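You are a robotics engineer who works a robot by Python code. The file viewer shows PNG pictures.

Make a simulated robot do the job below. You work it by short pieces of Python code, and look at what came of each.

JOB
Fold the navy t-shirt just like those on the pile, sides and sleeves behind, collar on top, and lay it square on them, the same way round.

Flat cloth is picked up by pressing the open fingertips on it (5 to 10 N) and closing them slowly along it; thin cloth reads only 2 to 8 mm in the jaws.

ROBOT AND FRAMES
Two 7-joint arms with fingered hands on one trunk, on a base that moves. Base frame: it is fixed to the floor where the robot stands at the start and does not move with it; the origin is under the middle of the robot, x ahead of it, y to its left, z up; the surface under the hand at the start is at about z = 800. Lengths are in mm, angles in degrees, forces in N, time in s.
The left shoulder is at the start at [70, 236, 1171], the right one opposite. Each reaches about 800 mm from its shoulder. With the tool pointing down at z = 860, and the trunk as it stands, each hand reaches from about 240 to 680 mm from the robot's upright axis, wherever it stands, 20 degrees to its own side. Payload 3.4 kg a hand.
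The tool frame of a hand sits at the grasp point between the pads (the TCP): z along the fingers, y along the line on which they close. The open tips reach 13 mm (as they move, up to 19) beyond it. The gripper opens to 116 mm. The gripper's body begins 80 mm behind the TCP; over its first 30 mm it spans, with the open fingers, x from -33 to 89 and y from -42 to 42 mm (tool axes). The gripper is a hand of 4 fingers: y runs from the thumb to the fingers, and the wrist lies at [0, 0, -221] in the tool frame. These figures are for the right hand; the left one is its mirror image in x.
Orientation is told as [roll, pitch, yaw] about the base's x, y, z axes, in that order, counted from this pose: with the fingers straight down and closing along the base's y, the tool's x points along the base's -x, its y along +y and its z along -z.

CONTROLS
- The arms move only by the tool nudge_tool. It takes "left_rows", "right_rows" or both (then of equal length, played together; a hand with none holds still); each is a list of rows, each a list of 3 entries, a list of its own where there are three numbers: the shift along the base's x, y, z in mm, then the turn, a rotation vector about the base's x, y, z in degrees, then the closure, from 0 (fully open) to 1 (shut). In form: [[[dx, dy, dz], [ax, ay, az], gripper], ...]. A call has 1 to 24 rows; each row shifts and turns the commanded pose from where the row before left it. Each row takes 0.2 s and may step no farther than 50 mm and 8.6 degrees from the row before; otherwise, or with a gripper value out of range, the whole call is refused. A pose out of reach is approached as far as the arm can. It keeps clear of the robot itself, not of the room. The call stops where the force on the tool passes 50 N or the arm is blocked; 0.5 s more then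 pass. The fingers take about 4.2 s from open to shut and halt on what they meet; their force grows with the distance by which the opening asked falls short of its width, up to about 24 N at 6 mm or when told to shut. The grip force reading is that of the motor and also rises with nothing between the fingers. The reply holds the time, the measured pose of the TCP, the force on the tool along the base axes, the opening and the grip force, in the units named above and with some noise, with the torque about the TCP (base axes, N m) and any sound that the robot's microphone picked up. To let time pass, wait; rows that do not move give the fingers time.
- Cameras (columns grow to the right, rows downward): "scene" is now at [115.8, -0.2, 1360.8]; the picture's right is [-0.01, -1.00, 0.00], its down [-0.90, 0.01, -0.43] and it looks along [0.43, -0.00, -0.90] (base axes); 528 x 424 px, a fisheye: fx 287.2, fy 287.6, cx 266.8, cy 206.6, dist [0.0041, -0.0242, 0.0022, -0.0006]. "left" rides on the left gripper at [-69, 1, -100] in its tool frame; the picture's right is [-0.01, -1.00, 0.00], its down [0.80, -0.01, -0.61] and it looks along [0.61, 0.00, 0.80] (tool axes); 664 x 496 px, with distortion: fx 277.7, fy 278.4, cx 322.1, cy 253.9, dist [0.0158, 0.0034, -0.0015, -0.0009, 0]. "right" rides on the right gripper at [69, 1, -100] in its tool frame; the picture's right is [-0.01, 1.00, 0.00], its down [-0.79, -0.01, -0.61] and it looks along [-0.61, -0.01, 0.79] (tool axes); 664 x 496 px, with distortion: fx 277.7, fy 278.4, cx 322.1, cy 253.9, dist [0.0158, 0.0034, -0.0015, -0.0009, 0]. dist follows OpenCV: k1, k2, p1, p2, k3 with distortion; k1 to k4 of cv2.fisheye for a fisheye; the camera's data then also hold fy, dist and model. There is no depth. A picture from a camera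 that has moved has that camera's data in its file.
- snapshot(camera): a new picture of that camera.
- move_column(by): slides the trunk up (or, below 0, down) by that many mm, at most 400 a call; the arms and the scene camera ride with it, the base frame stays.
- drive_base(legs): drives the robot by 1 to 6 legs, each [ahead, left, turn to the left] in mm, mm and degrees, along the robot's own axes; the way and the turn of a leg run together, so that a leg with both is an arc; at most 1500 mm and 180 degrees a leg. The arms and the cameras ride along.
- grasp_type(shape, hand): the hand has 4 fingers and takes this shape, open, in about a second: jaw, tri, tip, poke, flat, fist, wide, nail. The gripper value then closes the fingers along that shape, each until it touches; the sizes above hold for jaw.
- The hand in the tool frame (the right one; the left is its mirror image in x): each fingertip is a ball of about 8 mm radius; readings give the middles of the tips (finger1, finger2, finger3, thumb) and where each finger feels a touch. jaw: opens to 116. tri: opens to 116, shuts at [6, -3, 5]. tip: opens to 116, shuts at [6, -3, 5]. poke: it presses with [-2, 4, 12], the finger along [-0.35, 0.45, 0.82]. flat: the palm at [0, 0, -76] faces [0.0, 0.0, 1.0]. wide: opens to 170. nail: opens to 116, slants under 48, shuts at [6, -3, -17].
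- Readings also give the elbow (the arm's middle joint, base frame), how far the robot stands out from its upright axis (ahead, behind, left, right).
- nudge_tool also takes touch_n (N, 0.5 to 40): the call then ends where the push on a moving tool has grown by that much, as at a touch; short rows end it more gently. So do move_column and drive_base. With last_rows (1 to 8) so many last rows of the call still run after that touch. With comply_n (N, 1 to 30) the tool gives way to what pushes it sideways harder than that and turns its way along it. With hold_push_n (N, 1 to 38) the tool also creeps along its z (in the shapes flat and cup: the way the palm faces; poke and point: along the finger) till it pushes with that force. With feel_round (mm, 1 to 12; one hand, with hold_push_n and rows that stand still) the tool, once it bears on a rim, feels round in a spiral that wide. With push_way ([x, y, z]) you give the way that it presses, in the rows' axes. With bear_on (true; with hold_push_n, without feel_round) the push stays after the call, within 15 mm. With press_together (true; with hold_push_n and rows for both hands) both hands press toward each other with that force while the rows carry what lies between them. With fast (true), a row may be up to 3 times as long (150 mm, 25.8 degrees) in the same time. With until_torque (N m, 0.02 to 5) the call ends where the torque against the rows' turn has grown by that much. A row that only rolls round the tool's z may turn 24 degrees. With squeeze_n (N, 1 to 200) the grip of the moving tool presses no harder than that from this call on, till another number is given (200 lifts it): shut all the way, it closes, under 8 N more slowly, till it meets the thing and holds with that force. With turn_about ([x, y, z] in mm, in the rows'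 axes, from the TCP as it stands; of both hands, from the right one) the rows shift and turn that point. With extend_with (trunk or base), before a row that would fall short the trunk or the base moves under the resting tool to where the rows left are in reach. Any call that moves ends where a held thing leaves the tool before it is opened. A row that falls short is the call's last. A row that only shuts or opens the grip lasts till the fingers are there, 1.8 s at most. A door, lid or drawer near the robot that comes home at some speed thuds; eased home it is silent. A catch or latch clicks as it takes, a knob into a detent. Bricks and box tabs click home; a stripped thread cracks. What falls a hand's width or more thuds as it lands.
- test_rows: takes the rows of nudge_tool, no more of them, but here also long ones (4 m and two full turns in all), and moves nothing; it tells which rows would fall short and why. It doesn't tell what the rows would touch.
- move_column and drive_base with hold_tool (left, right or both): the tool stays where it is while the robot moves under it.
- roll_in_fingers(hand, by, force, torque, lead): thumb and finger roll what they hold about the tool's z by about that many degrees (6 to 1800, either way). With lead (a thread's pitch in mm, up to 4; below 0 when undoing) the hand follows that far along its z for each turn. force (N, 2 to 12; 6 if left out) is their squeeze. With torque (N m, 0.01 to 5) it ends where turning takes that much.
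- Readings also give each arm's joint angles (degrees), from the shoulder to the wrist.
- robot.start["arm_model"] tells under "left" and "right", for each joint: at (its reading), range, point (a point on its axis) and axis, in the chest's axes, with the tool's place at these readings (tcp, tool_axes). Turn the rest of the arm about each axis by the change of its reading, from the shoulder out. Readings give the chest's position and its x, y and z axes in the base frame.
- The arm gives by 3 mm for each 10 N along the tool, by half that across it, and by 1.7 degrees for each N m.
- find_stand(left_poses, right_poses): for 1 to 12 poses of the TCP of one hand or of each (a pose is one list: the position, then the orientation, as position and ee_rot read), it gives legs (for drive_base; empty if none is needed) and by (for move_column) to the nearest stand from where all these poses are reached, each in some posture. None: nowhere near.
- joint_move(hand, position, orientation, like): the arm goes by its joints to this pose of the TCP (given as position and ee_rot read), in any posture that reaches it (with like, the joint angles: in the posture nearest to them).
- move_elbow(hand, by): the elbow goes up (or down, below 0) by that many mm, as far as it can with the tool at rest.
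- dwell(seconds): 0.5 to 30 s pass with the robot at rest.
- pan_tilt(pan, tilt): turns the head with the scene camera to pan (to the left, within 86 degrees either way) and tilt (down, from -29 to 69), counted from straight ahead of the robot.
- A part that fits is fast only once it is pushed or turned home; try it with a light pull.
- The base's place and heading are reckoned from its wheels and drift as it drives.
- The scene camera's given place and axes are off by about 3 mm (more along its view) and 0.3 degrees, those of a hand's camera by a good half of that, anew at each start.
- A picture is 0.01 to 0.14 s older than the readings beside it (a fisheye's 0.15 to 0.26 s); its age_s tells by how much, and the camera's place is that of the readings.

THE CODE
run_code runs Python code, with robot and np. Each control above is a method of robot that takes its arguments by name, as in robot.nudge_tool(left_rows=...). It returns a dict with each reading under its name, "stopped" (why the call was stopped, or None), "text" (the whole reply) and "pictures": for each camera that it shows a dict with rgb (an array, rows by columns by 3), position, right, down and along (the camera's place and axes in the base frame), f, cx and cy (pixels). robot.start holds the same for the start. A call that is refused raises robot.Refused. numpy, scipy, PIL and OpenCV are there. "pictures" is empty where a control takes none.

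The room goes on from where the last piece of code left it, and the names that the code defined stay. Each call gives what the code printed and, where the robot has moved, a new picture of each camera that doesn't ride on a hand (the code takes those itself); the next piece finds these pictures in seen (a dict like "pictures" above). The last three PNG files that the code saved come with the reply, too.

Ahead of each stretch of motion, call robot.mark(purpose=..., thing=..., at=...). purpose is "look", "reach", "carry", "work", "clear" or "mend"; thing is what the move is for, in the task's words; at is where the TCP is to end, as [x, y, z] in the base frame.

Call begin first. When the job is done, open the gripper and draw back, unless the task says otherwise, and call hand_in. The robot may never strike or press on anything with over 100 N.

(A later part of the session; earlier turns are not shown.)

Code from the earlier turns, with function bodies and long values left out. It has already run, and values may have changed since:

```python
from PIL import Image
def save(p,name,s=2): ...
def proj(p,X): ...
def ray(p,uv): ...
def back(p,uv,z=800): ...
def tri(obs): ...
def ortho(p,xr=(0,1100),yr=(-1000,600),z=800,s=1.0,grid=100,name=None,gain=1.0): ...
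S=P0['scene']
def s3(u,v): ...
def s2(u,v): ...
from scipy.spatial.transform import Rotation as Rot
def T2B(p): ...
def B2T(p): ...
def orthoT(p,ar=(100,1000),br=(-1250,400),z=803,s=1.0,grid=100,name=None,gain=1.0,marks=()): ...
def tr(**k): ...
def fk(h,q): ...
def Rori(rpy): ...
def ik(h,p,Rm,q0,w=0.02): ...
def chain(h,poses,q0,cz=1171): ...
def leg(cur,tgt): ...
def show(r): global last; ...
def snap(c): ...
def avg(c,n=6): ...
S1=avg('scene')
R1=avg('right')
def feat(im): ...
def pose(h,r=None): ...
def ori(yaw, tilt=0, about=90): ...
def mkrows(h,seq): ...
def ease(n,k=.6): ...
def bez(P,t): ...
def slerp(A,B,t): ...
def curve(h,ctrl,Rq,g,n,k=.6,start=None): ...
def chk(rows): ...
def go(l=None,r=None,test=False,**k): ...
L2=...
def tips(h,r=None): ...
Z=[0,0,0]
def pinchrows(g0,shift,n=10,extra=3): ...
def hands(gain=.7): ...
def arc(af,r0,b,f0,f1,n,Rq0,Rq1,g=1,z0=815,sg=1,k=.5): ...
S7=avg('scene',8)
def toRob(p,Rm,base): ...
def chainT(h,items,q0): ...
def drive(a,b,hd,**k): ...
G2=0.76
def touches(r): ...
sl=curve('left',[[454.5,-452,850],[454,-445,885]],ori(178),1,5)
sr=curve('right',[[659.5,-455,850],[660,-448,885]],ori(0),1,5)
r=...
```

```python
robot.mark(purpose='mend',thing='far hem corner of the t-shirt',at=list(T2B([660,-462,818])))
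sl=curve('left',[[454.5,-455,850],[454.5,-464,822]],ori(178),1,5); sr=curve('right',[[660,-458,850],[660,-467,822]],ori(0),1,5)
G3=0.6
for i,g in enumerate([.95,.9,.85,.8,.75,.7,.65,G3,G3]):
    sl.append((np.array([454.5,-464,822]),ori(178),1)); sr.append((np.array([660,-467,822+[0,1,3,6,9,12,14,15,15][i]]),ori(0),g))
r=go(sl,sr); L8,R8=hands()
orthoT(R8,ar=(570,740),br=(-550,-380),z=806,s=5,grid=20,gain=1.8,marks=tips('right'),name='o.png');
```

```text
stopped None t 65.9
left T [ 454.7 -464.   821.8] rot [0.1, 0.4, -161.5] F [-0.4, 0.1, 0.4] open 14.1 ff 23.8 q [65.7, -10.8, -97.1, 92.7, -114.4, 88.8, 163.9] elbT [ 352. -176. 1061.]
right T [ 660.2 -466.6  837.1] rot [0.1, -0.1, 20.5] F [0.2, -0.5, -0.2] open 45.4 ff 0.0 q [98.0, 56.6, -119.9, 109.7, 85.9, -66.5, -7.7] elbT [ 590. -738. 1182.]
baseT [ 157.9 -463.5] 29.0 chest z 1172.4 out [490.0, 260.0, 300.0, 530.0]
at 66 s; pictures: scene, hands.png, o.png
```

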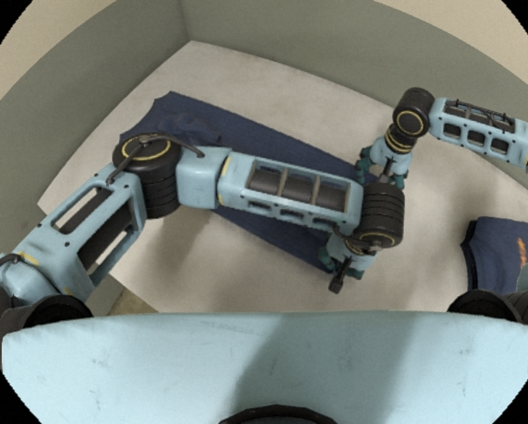

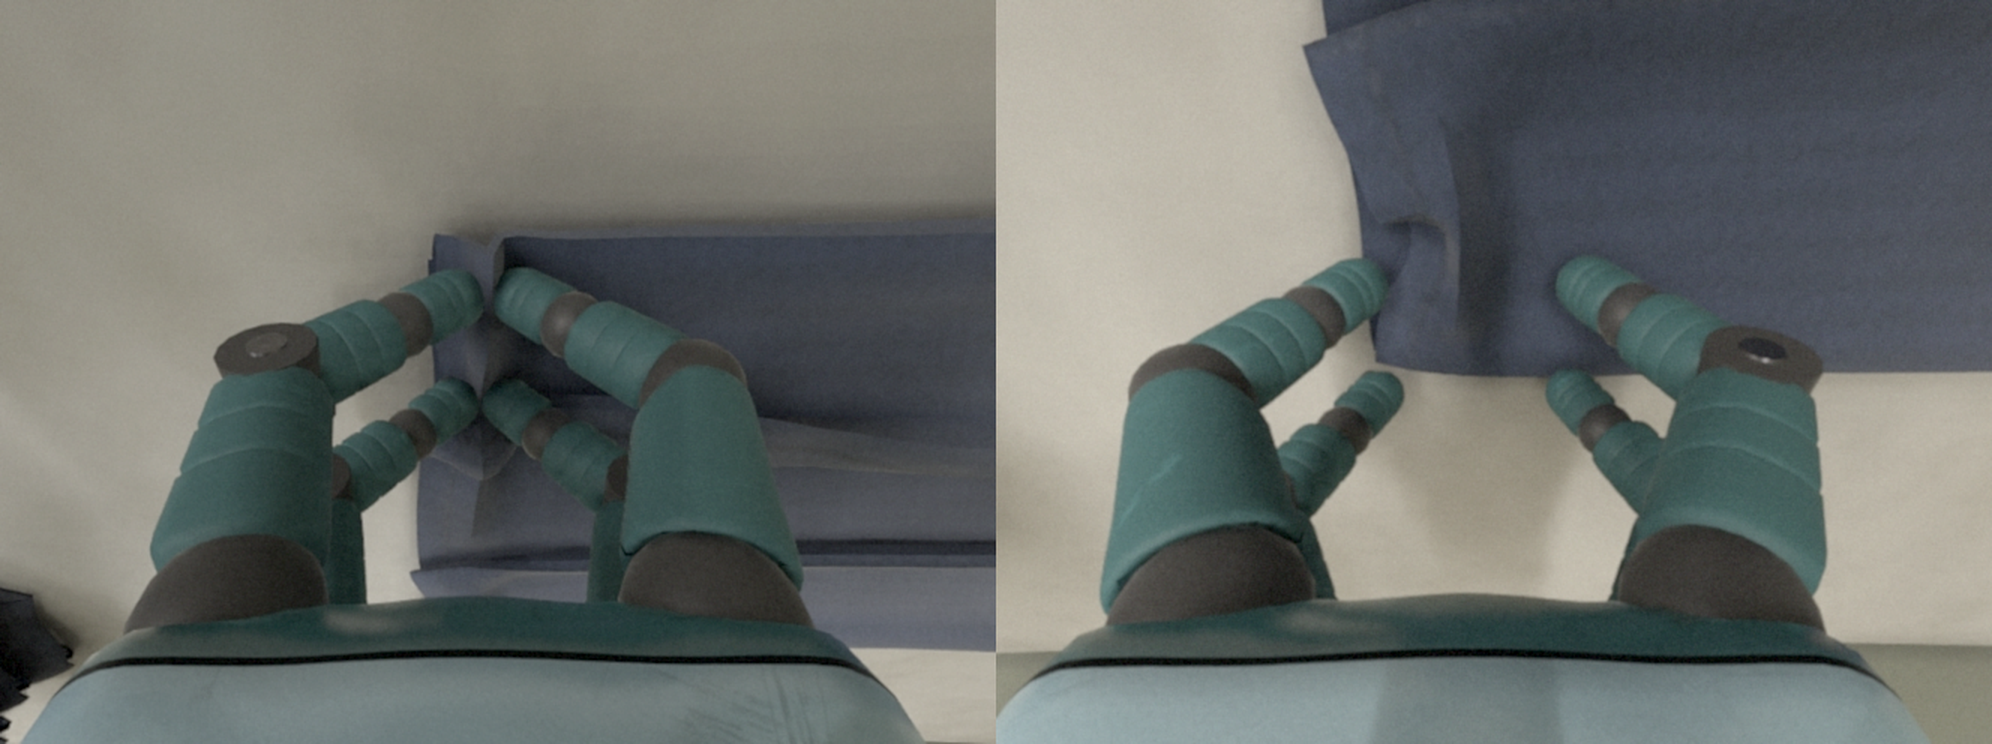

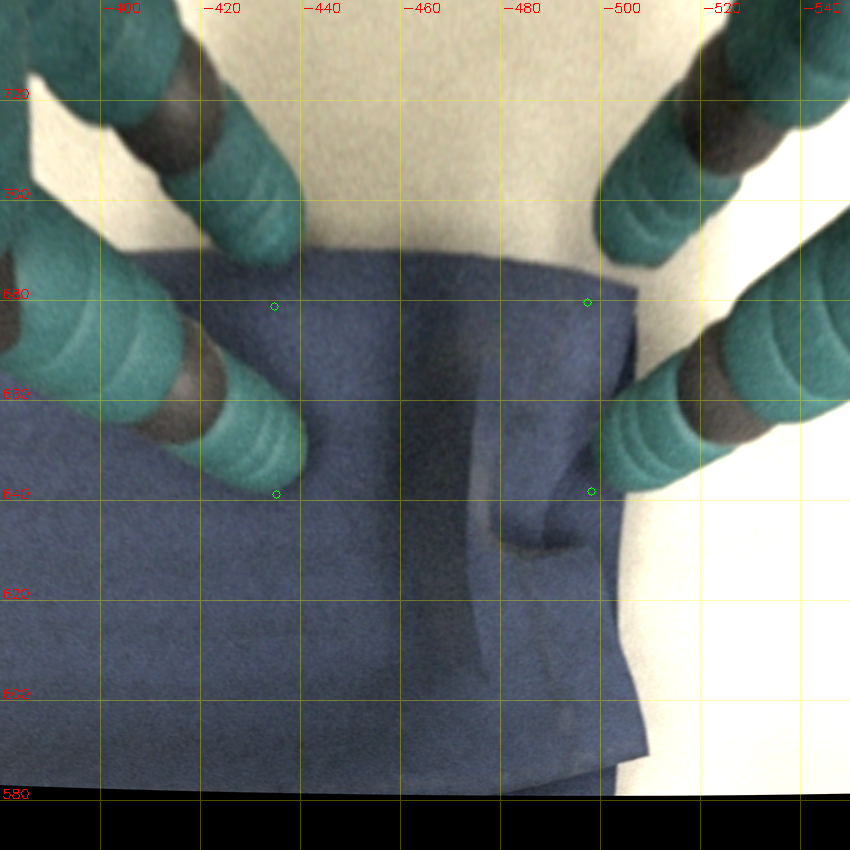

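```python
r=go(None,curve('right',[[652,-462,822]],ori(0),G3,3))
r=robot.nudge_tool(right_rows=[[Z,Z,G3]]*8,hold_push_n=9); show(r)
r=robot.nudge_tool(right_rows=pinchrows(G3,[0,16,0],11),hold_push_n=9); show(r); print(r['right_fingertips'])
hands();
```

```text
stopped None t 66.9
left T [ 454.6 -463.9  821.8] rot [0.1, 0.4, -161.5] F [-0.2, 0.4, 0.6] open 14.1 ff 24.0 q [65.7, -10.9, -97.1, 92.7, -114.4, 88.8, 163.9] elbT [ 352. -176. 1061.]
right T [ 651.6 -461.9  822.1] rot [0.1, -0.1, 20.4] F [0.2, -0.2, 0.2] open 45.8 ff 0.1 q [95.9, 55.1, -120.3, 109.8, 84.0, -64.8, -5.4] elbT [ 593. -731. 1176.]
baseT [ 157.9 -463.5] 29.0 chest z 1172.4 out [490.0, 260.0, 300.0, 520.0]
stopped None t 69.1
left T [ 454.2 -464.   821.9] rot [0.1, 0.5, -161.5] F [-0.3, 0.3, 0.2] open 14.1 ff 24.3 q [65.7, -10.9, -97.1, 92.5, -114.4, 88.7, 163.8] elbT [ 352. -176. 1061.]
right T [ 651.7 -461.5  817.1] rot [0.1, -0.4, 20.5] F [-0.2, -0.7, 8.8] open 45.8 ff 0.0 q [95.1, 54.7, -120.4, 109.1, 83.3, -64.1, -5.4] elbT [ 593. -729. 1174.]
baseT [ 157.9 -463.5] 29.0 chest z 1172.5 out [490.0, 260.0, 300.0, 520.0]
stopped None t 72.2
left T [ 454.2 -464.2  821.9] rot [0.1, 0.4, -161.5] F [-0.5, -0.2, 0.2] open 14.1 ff 23.8 q [65.7, -10.9, -97.1, 92.5, -114.4, 88.7, 163.8] elbT [ 352. -176. 1061.]
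right T [ 652.3 -445.2  814.1] rot [0.1, -0.4, 20.5] F [0.5, -3.1, 9.6] open 16.6 ff 23.7 q [93.8, 51.2, -119.3, 106.7, 83.9, -64.0, -4.3] elbT [ 598. -714. 1171.]
baseT [ 157.9 -463.5] 29.0 chest z 1172.5 out [490.0, 260.0, 300.0, 510.0]
[[19.4, 7.0, 1.6], [-19.0, 8.9, 2.2], [-19.3, -9.5, 2.0], [19.5, -11.7, 1.5]]
at 72 s; pictures: scene, hands.png
```

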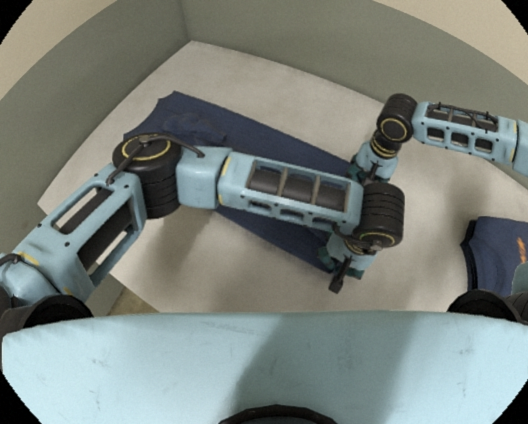

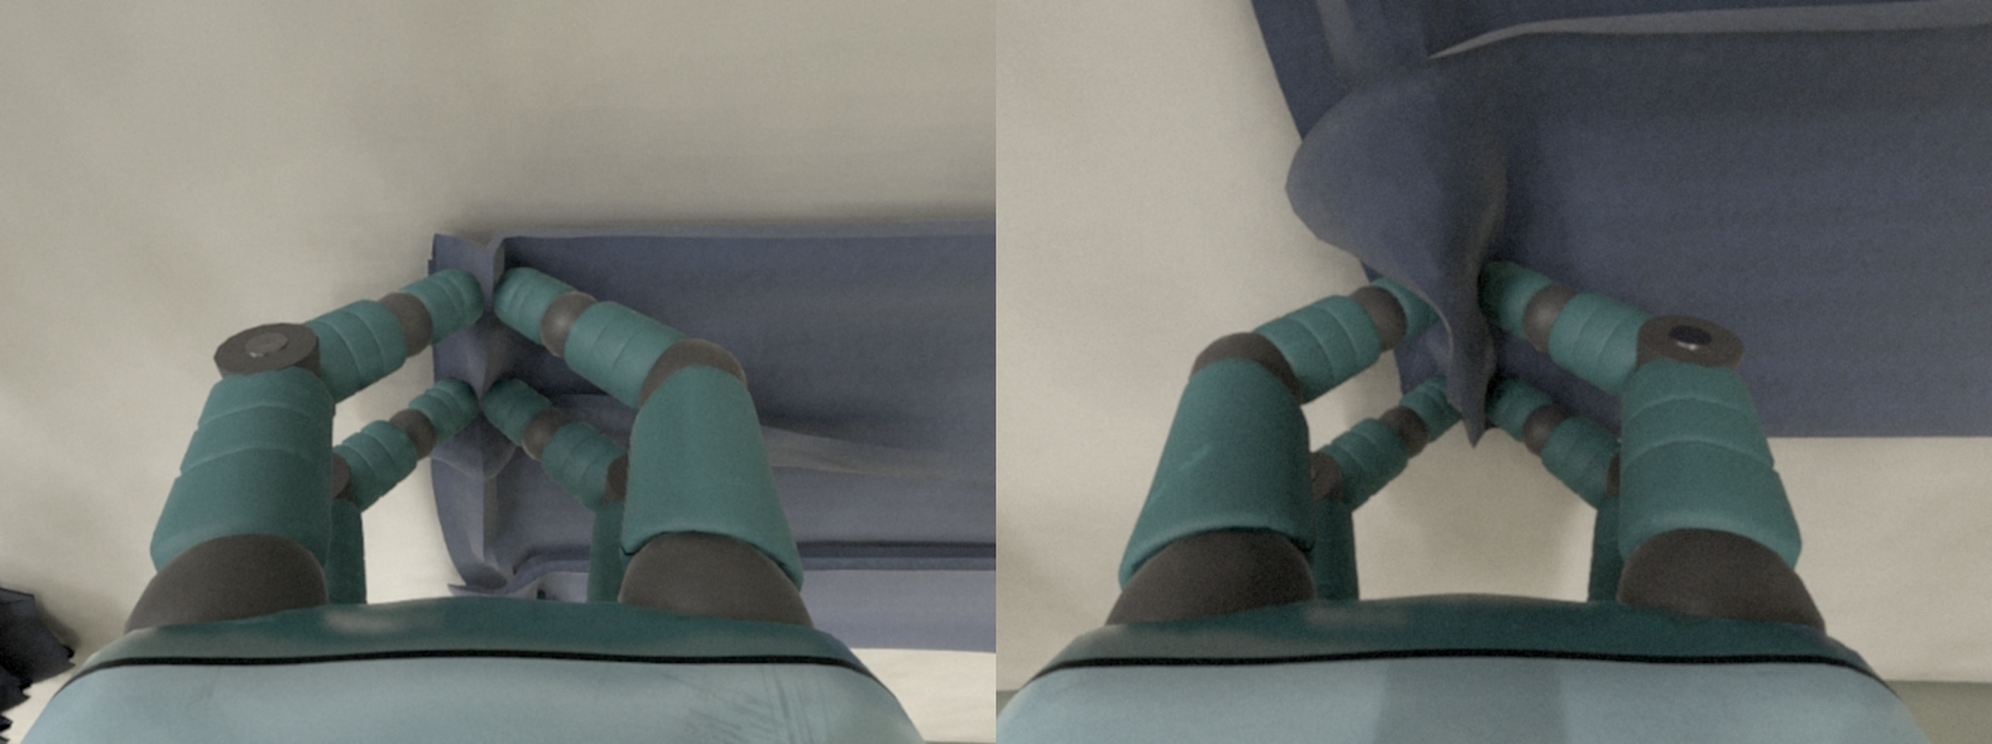

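```python
S13=avg('scene',3); orthoT(S13,ar=(350,800),br=(-600,320),z=805,s=1.5,grid=50,name='o.png',gain=1.6)
n=14; ts=ease(n,.6)
sl=[];sr=[]
for t in ts:
    p=bez([[454.3,-464,822],[454,-470,980],[454,-425,1115]],t); ph=np.radians(75*t)
    sl.append((p,slerp(ori(178.4),ori(176),t),1)); sr.append((p+[199,19*np.cos(ph),-19*np.sin(ph)-5*(1-t)],ori(0),1))
if go(sl,sr,test=True):
    robot.mark(purpose='work',thing='fold the hem of the t-shirt up to the shoulders',at=list(T2B([455,-20,830])))
    r=go(sl,sr); hands()
    S14=avg('scene',3); orthoT(S14,ar=(350,800),br=(-600,320),z=805,s=1.5,grid=50,name='o2.png',gain=1.6)
```

```text
{'left_rows': (np.float64(27.5), np.float64(0.6)), 'right_rows': (np.float64(25.9), np.float64(0.4))}
every row is in reach
stopped None t 75.4
left T [ 454.8 -425.  1114.5] rot [0.1, -0.1, -163.6] F [0.1, -0.2, -0.4] open 14.1 ff 23.7 q [116.1, -3.8, -79.6, 94.3, -63.2, 95.6, 158.5] elbT [ 337. -146. 1294.]
right T [ 652.7 -420.1 1093.4] rot [-0.1, 0.1, 21.0] F [-0.2, -0.3, -0.9] open 16.0 ff 24.0 q [120.9, 48.9, -102.0, 102.1, 111.9, -97.3, -8.7] elbT [ 580. -713. 1268.]
baseT [ 157.9 -463.5] 29.0 chest z 1169.8 out [500.0, 260.0, 290.0, 500.0]
at 76 s; pictures: scene, o.png, hands.png, o2.png
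```

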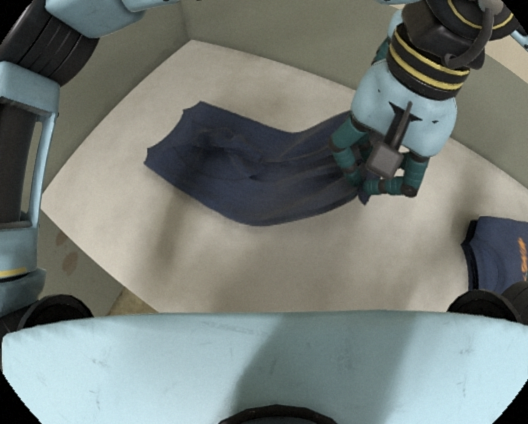

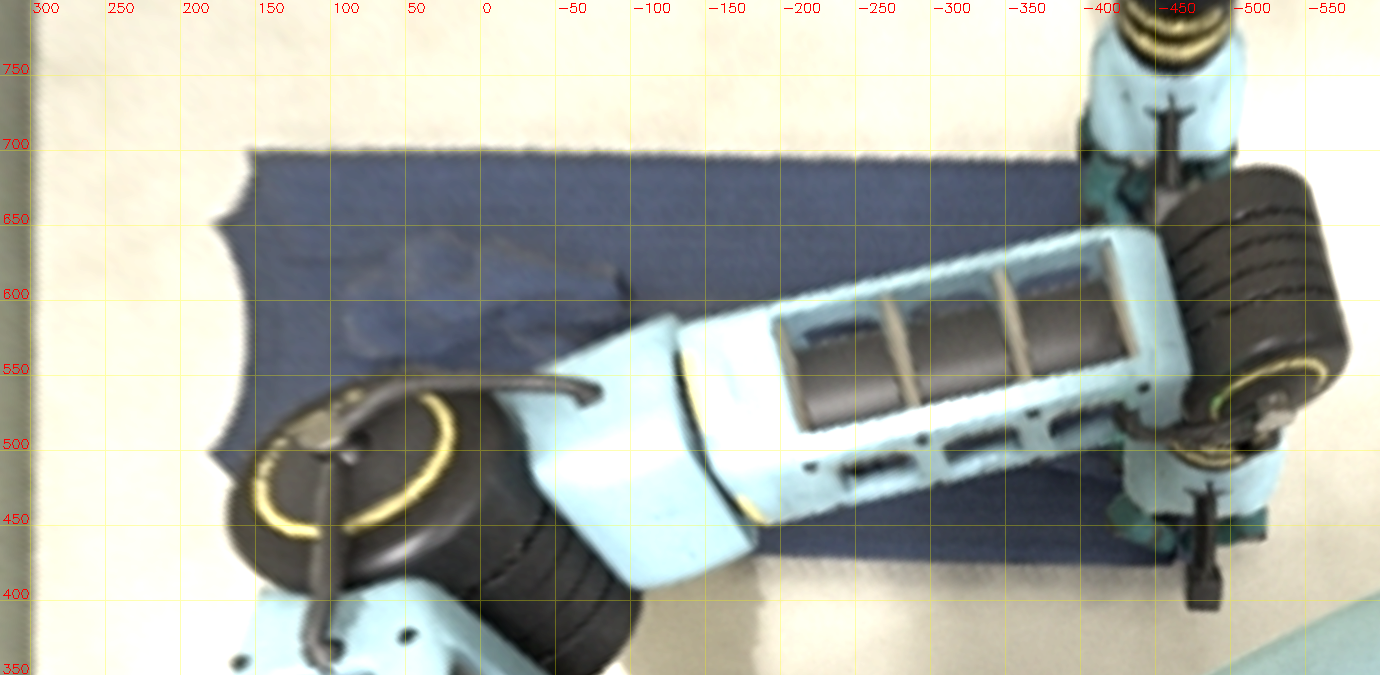

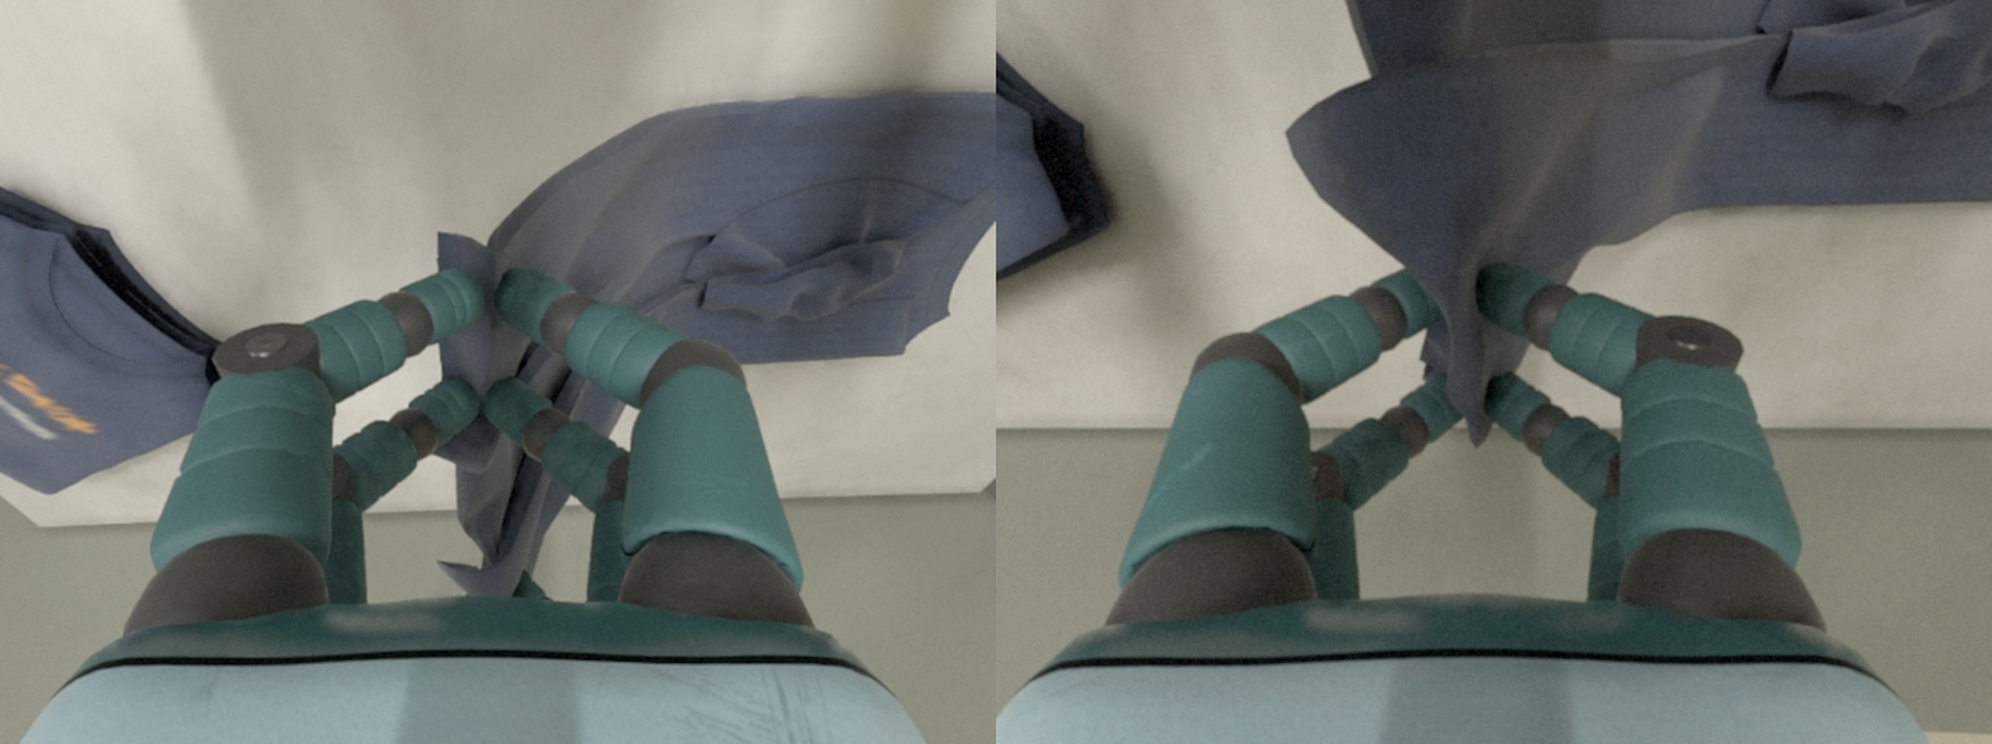

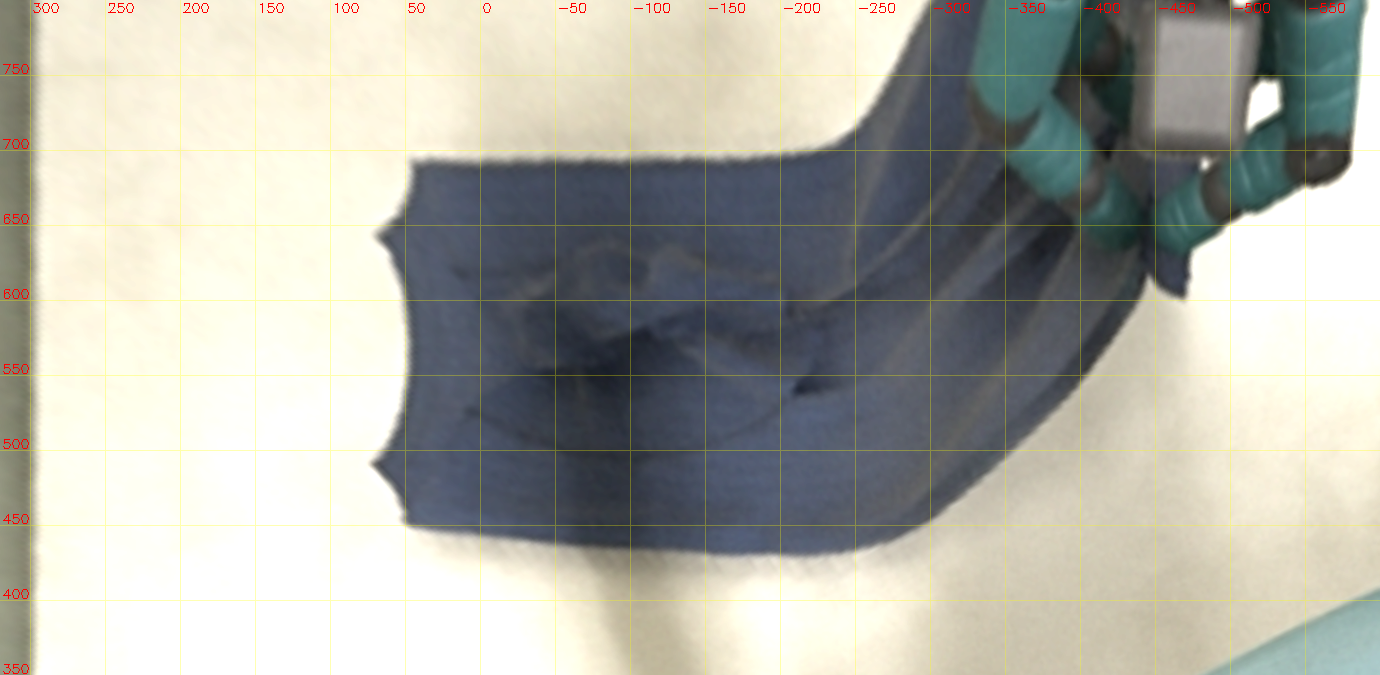

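```python
o=np.array([-60.4,-286.7,0])
for z in (190,):
    print('base top',np.round(B2T(back(L2,[s2(275,352),s2(372,352),s2(412,258),s2(300,255),s2(240,315),s2(400,538),s2(470,538)],z))-o))
    print('front',np.round(B2T(back(R1,[s2(580,3),s2(620,20),s2(700,21),s2(790,19),s2(830,2)],z))-o))
print('skirt',np.round(B2T(back(L2,[s2(412,226),s2(330,230)],40))-o))
print('legs',np.round(B2T(back(S1,[s3(1280,850),s3(475,885)],0))), np.round(B2T(back(S,[s3(1305,680)],0))))
L14=avg('left',4); R14=avg('right',4); S14=avg('scene',6)
ims=[orthoT(p,ar=(400,900),br=(-1200,-680),z=850,s=1.3,grid=50,gain=g) for p,g in ((L14,1.6),(S14,1.6),(S7,1.6))]
Image.fromarray(np.hstack(ims)).save('pile.png')
```

```text
base top [[-216.   79.  190.]
 [ -83.   81.  190.]
 [   3.  204.  190.]
 [-135.  205.  190.]
 [-242.  129.  190.]
 [-131. -257.  190.]
 [  -8. -256.  190.]]
front [[ 184. -174.  190.]
 [ 202. -120.  190.]
 [ 204.   -7.  190.]
 [ 205.  118.  190.]
 [ 189.  171.  190.]]
skirt [[ -45.  212.   40.]
 [-165.  204.   40.]]
legs [[  244. -1131.     0.]
 [  231.   247.     0.]] [[  251. -1131.     0.]]
at 76 s; pictures: none, as the robot has not moved
```

View /workdir/runs/start0/pile.png

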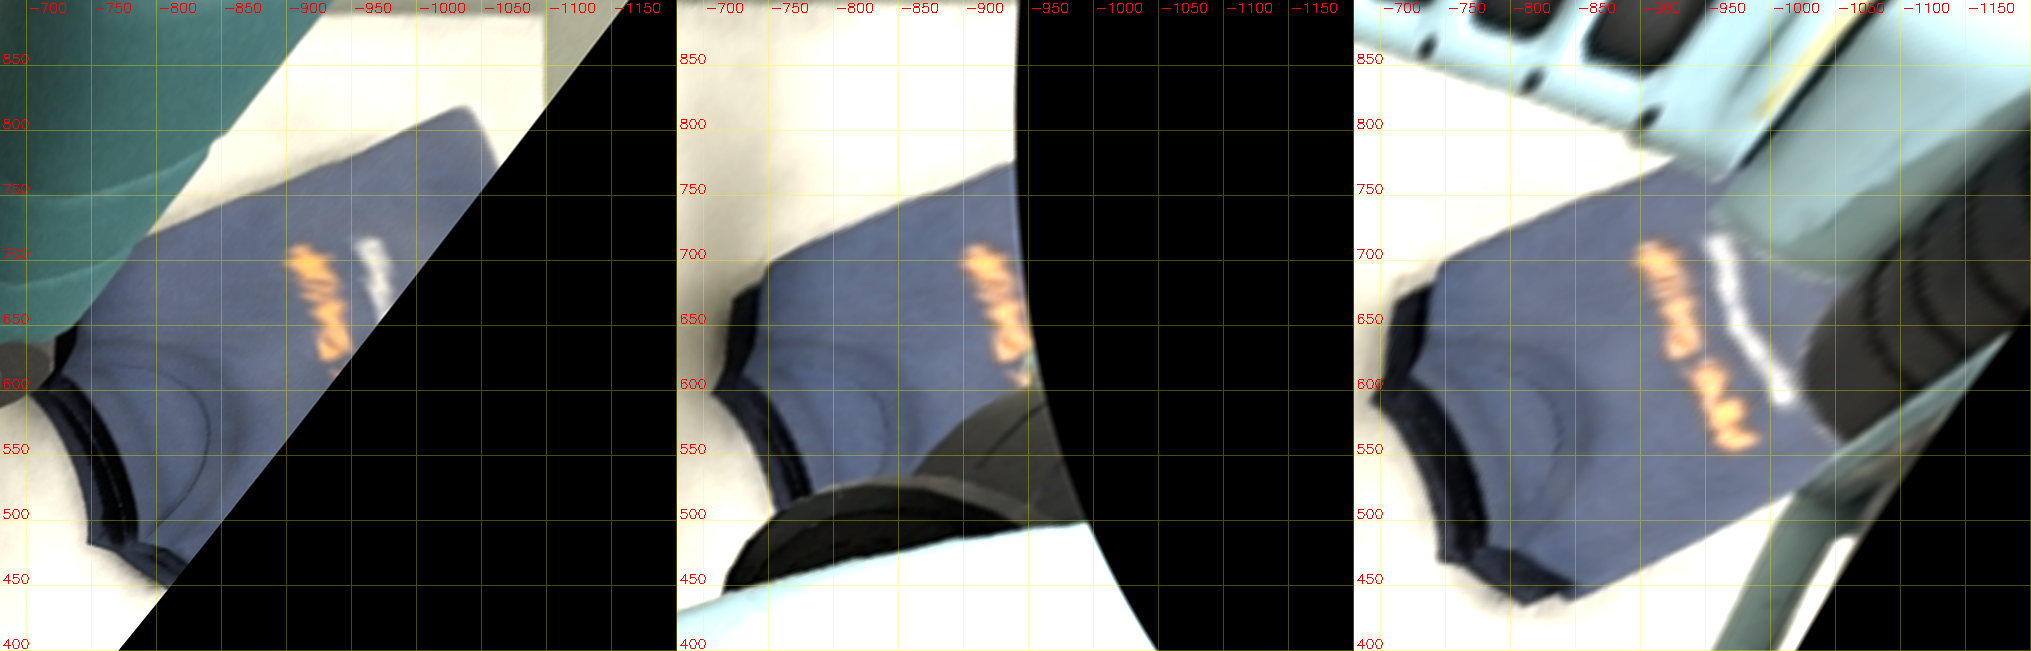

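```python
r=drive(158,-290,29)
S15=avg('scene',3); orthoT(S15,ar=(350,800),br=(-600,320),z=805,s=1.5,grid=50,name='o.png',gain=1.6); hands()
pl,Rl0=pose('left'); pr,Rr0=pose('right')
def TL(t,Rq): return Rot.from_rotvec([-np.radians(t),0,0]).as_matrix()@Rq   # + leans the wrist toward +b
sl=curve('left',[[460,-110,1080],[463,-20,960],[463,-5,850]],TL(15,ori(179)),1,16)
sr=curve('right',[[659,-120,1062],[662,-38,950],[662,-24,848]],TL(8,ori(0)),1,16)
go(sl,sr,test=True)
```

```text
stopped None t 78.0
left T [ 454.4 -252.3 1114.2] rot [0.0, -0.1, -163.5] F [0.4, -0.1, -0.5] open 14.1 ff 24.5 q [116.1, -3.9, -79.7, 94.3, -63.3, 95.6, 158.5] elbT [ 337.   28. 1294.]
right T [ 652.7 -247.  1093.6] rot [0.0, 0.1, 21.0] F [0.1, -0.1, 0.2] open 16.0 ff 24.0 q [120.8, 48.9, -102.0, 102.0, 111.9, -97.3, -8.8] elbT [ 580. -538. 1268.]
baseT [ 159.7 -287.3] 29.2 chest z 1169.8 out [500.0, 260.0, 290.0, 500.0]
{'left_rows': (np.float64(31.3), np.float64(1.2)), 'right_rows': (np.float64(28.7), np.float64(0.6))}
every row is in reach
at 79 s; pictures: scene, o.png, hands.png
```

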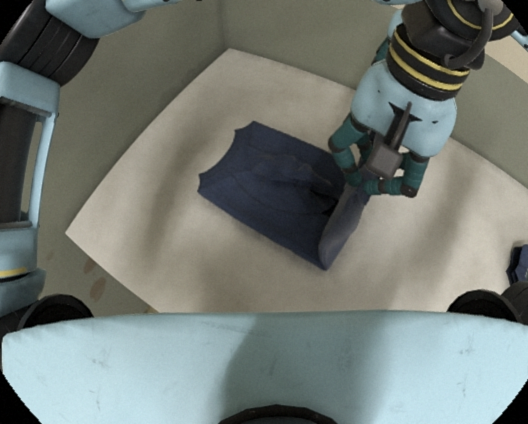

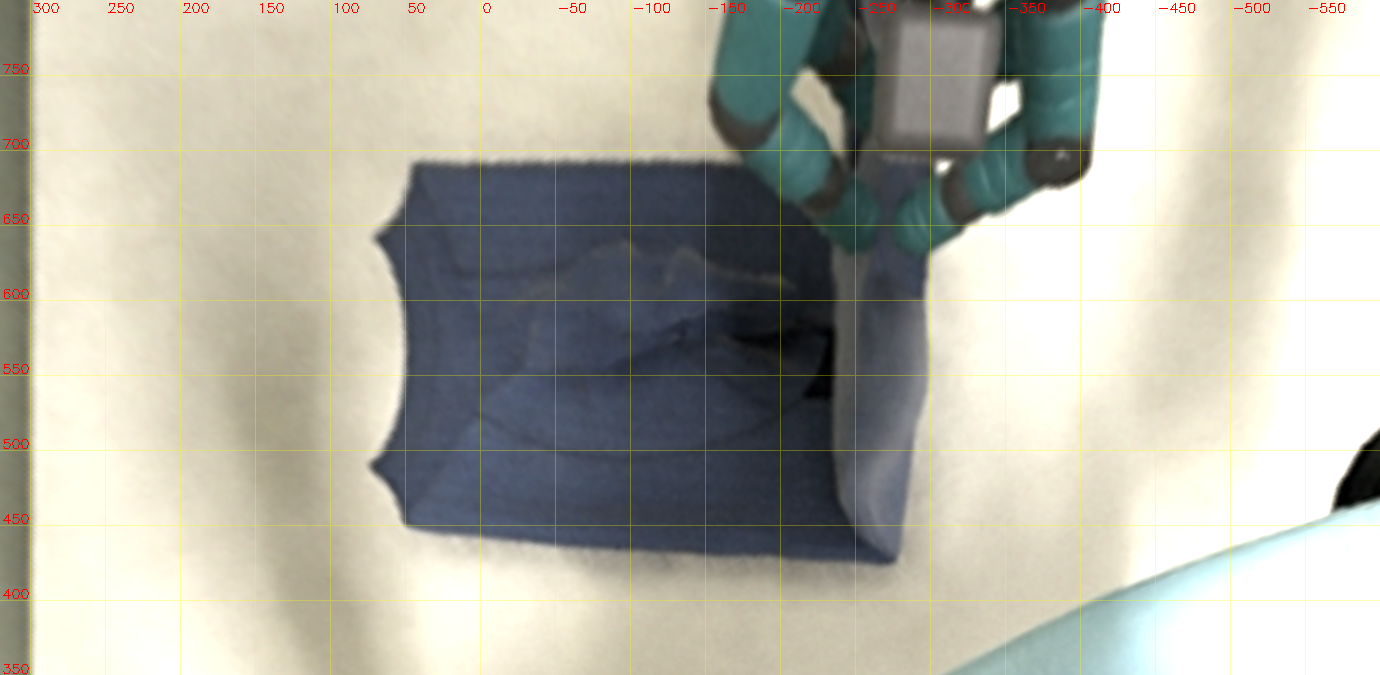

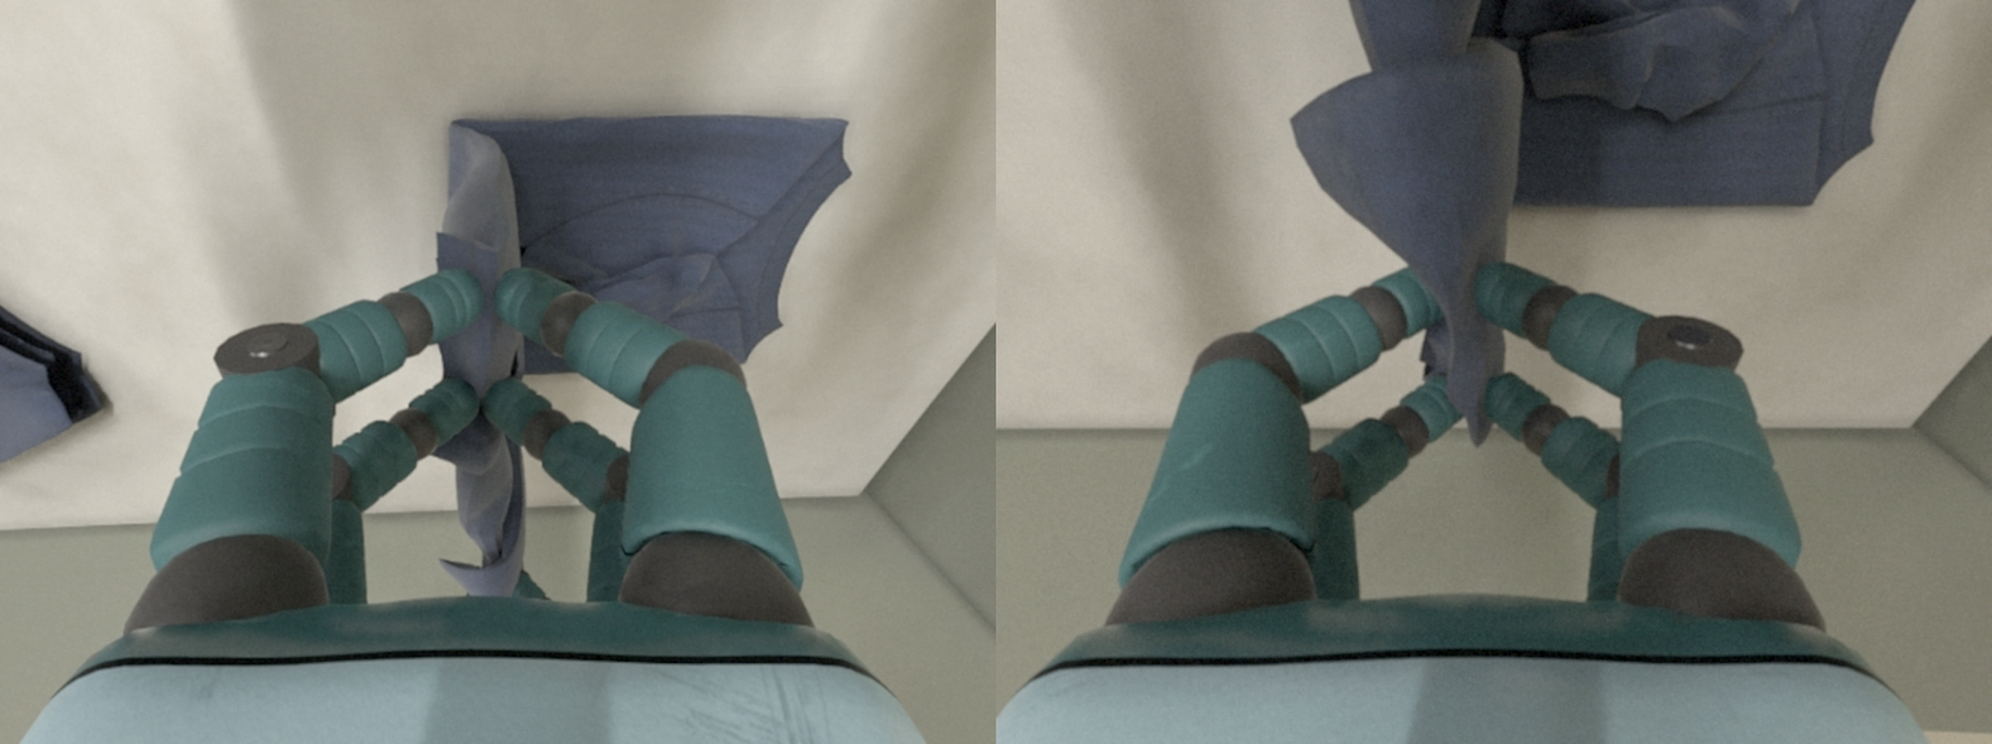

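```python
sl=curve('left',[[460,-140,1040],[463,-50,930],[463,-18,848]],TL(15,ori(179)),1,16)
sr=curve('right',[[659,-148,1022],[662,-68,920],[662,-37,846]],TL(8,ori(0)),1,16)
if go(sl,sr,test=True):
    r=go(sl,sr); L16,R16=hands()
    S16=avg('scene',3); orthoT(S16,ar=(350,800),br=(-450,200),z=810,s=2,grid=50,name='o.png',gain=1.6)
    Image.fromarray(np.hstack([orthoT(p,ar=(380,760),br=(-330,120),z=808,s=2,grid=50,gain=1.8) for p in (L16,R16)])).save('o2.png')
```

```text
{'left_rows': (np.float64(30.7), np.float64(1.2)), 'right_rows': (np.float64(28.0), np.float64(0.6))}
every row is in reach
stopped None t 83.7
left T [462.6 -18.  848.1] rot [15.0, 0.3, -160.3] F [0.2, -0.2, -0.2] open 13.4 ff 23.8 q [82.6, 42.6, -100.7, 109.2, -88.3, 67.9, 124.4] elbT [ 213.  201. 1137.]
right T [661.8 -35.5 846.1] rot [-7.9, -0.1, 20.8] F [-0.5, -0.2, 0.1] open 14.7 ff 23.5 q [85.1, -7.0, -109.0, 35.8, 99.6, -82.6, -18.4] elbT [ 538. -278. 1138.]
baseT [ 159.7 -287.3] 29.2 chest z 1170.2 out [630.0, 260.0, 470.0, 290.0]
at 85 s; pictures: scene, hands.png, o.png, o2.png
```

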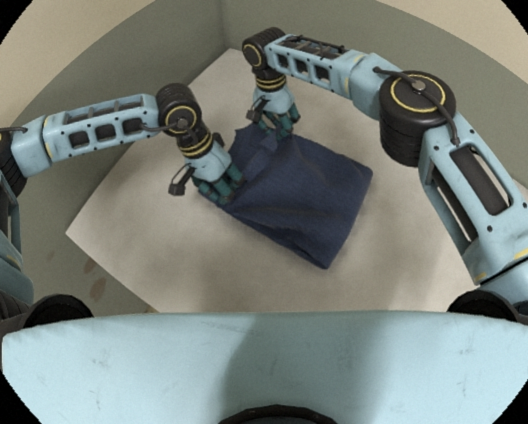

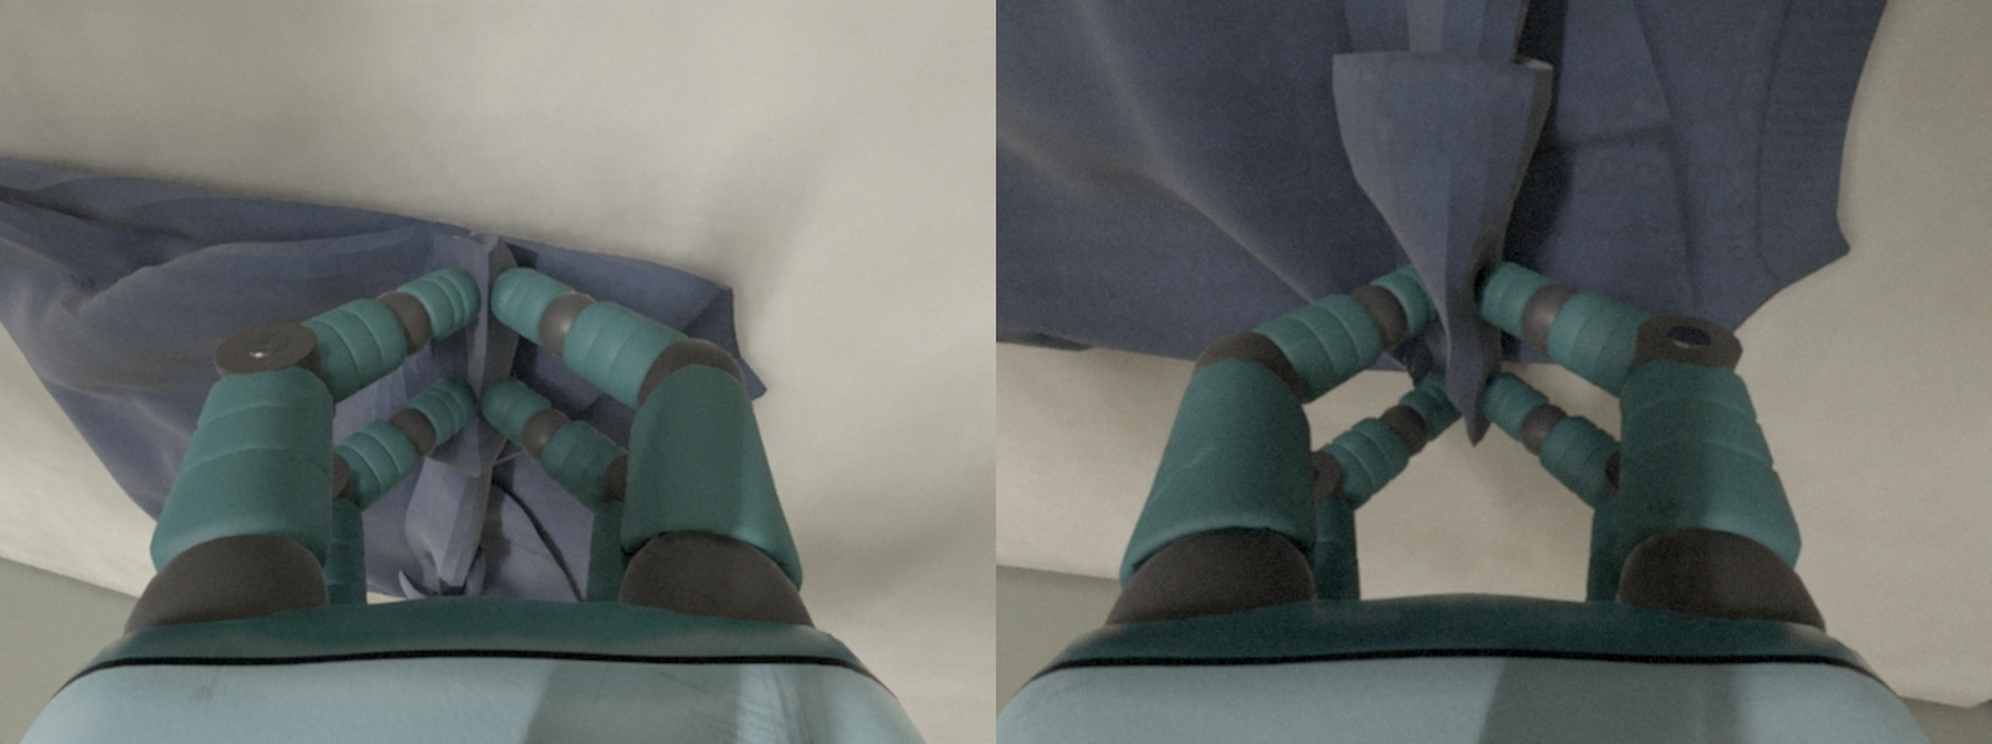

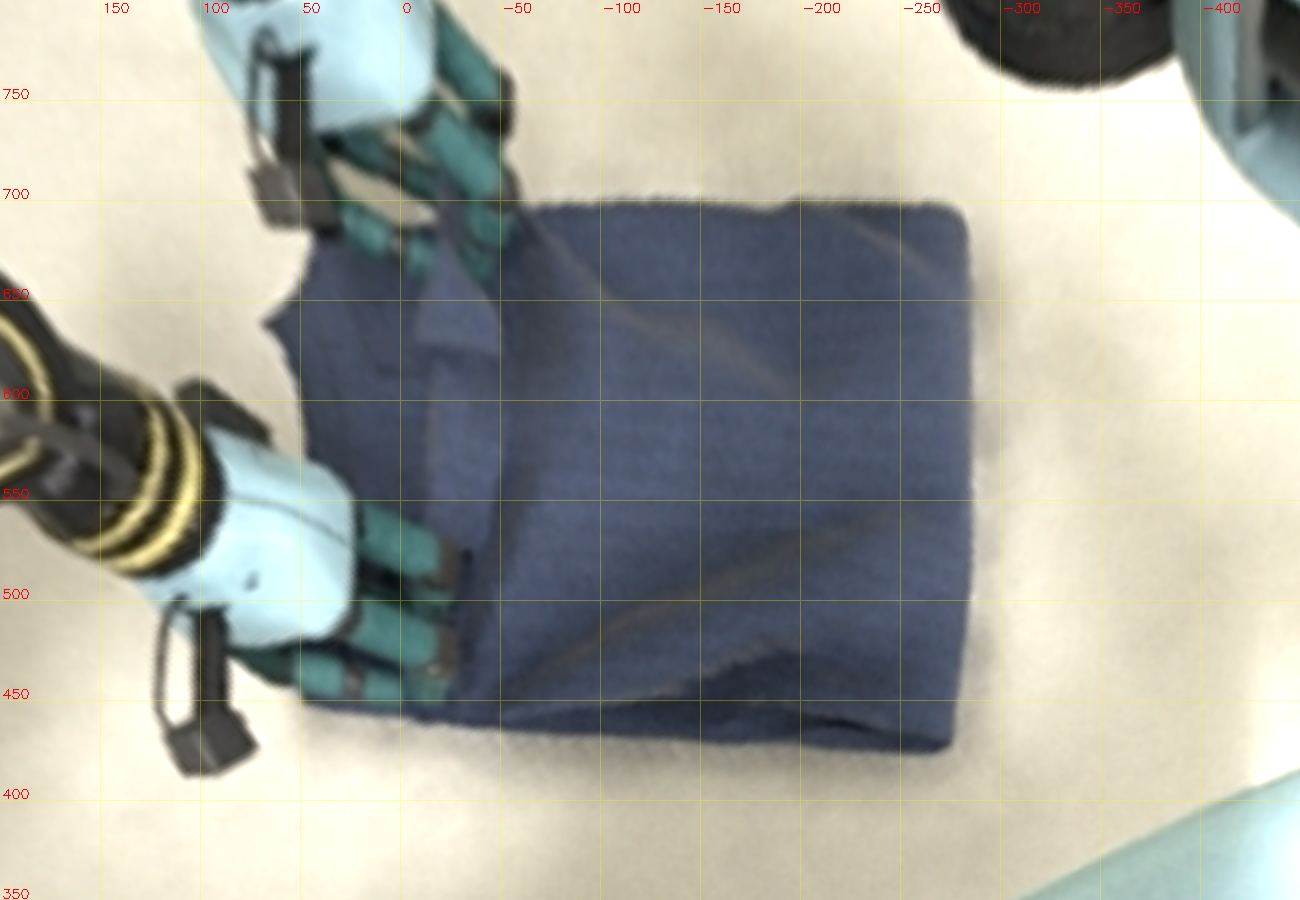

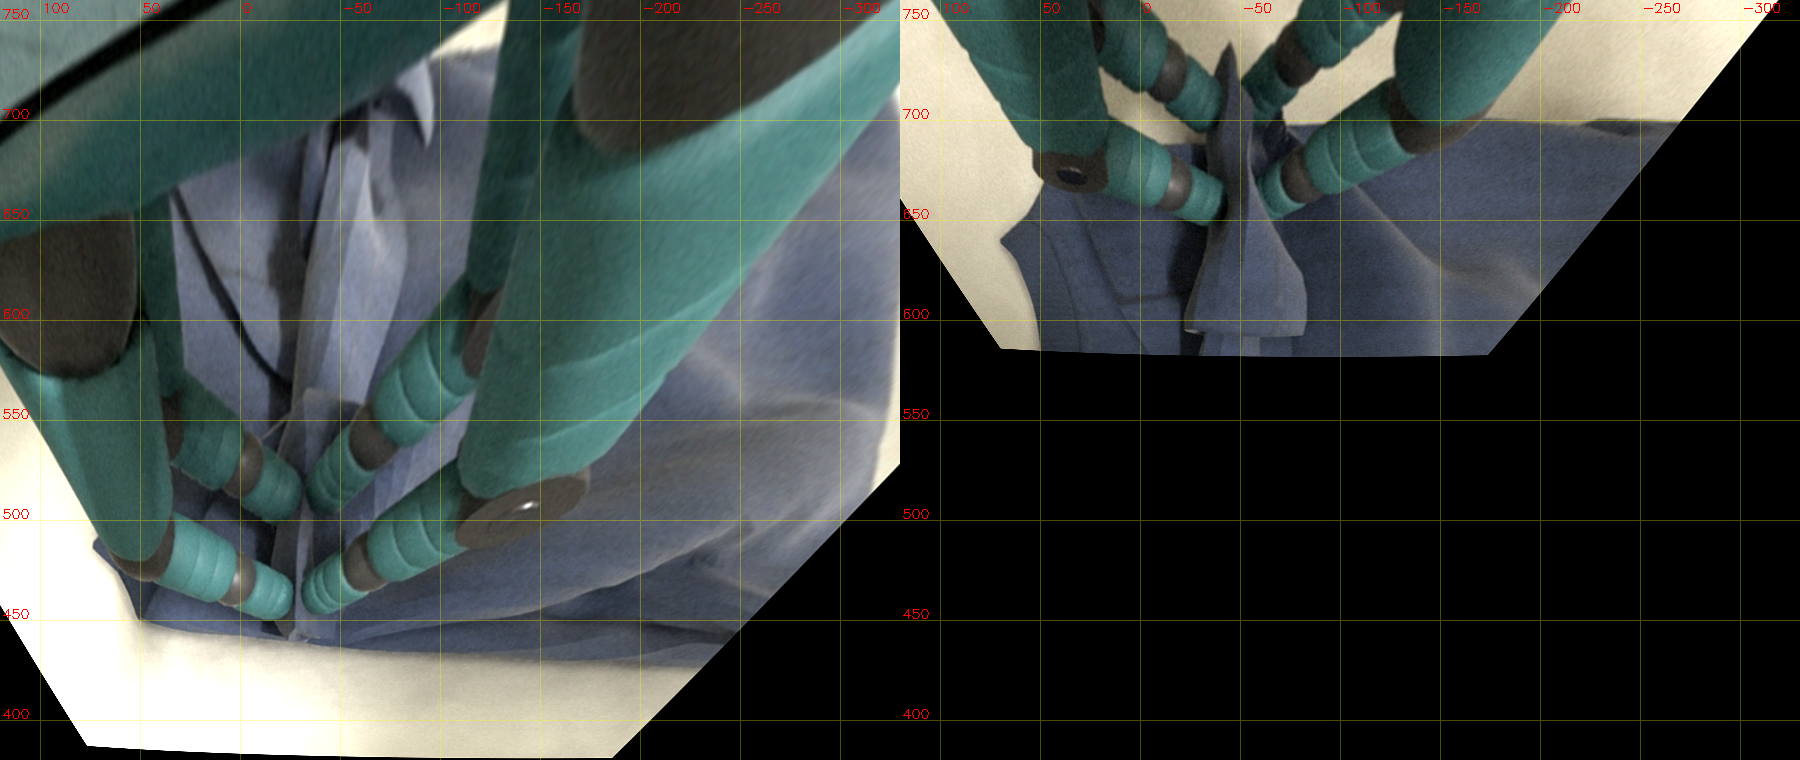

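```python
Rl=TL(32,ori(180)); Rr=TL(10,ori(0))
sl=curve('left',[[458,-2,835]],Rl,1,4); sr=curve('right',[[662,-28,833]],Rr,1,4)
if go(sl,sr,test=True):
    r=go(sl,sr)
    robot.mark(purpose='clear',thing='hem of the t-shirt',at=list(T2B([458,10,900])))
    G4=0.66
    gs=[.95,.9,.85,.8,.75,.7,G4,G4,G4,G4]
    offs=[0,0,1,3,7,15,28,44,58,68]
    sl=[(np.array([458,-2,835])+o*np.array([0,.3,.95])+[0,0,1.2*min(i,5)],slerp(Rl,TL(8,ori(180)),o/68),g) for i,(o,g) in enumerate(zip(offs,gs))]
    sr=[(np.array([662,-28,833])+o*np.array([0,.12,1])+[0,0,.6*min(i,5)],slerp(Rr,ori(0),o/68),g) for i,(o,g) in enumerate(zip(offs,gs))]
    if go(sl,sr,test=True): r=go(sl,sr)
    L16,R16=hands()
    S16=avg('scene',3); orthoT(S16,ar=(350,800),br=(-450,200),z=810,s=2,grid=50,name='o.png',gain=1.6)
```

```text
{'left_rows': (np.float64(6.5), np.float64(5.2)), 'right_rows': (np.float64(4.6), np.float64(0.6))}
every row is in reach
stopped None t 89.2
left T [458.4  -1.3 835.5] rot [32.1, 0.3, -159.4] F [1.5, -0.4, -0.6] open 13.1 ff 24.4 q [73.8, 49.1, -95.6, 100.4, -71.7, 63.9, 102.4] elbT [ 179.  208. 1112.]
right T [660.8 -30.  835. ] rot [-9.7, 0.0, 20.7] F [-0.6, -0.8, 0.6] open 14.7 ff 24.2 q [78.6, -23.0, -117.6, 5.0, 106.9, -85.6, -31.9] elbT [ 475. -233. 1110.]
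baseT [ 159.7 -287.3] 29.2 chest z 1170.2 out [630.0, 260.0, 490.0, 300.0]
{'left_rows': (np.float64(15.9), np.float64(5.6)), 'right_rows': (np.float64(16.1), np.float64(2.4))}
right hand would fall short: row 1 (row 1: the arm is stretched; short by 3.0 mm and 0.0 degrees; another posture of the arm reaches the last pose; with extend_with the robot looks for a place from which the rows are in reach)
at 90 s; pictures: scene, hands.png, o.png
```

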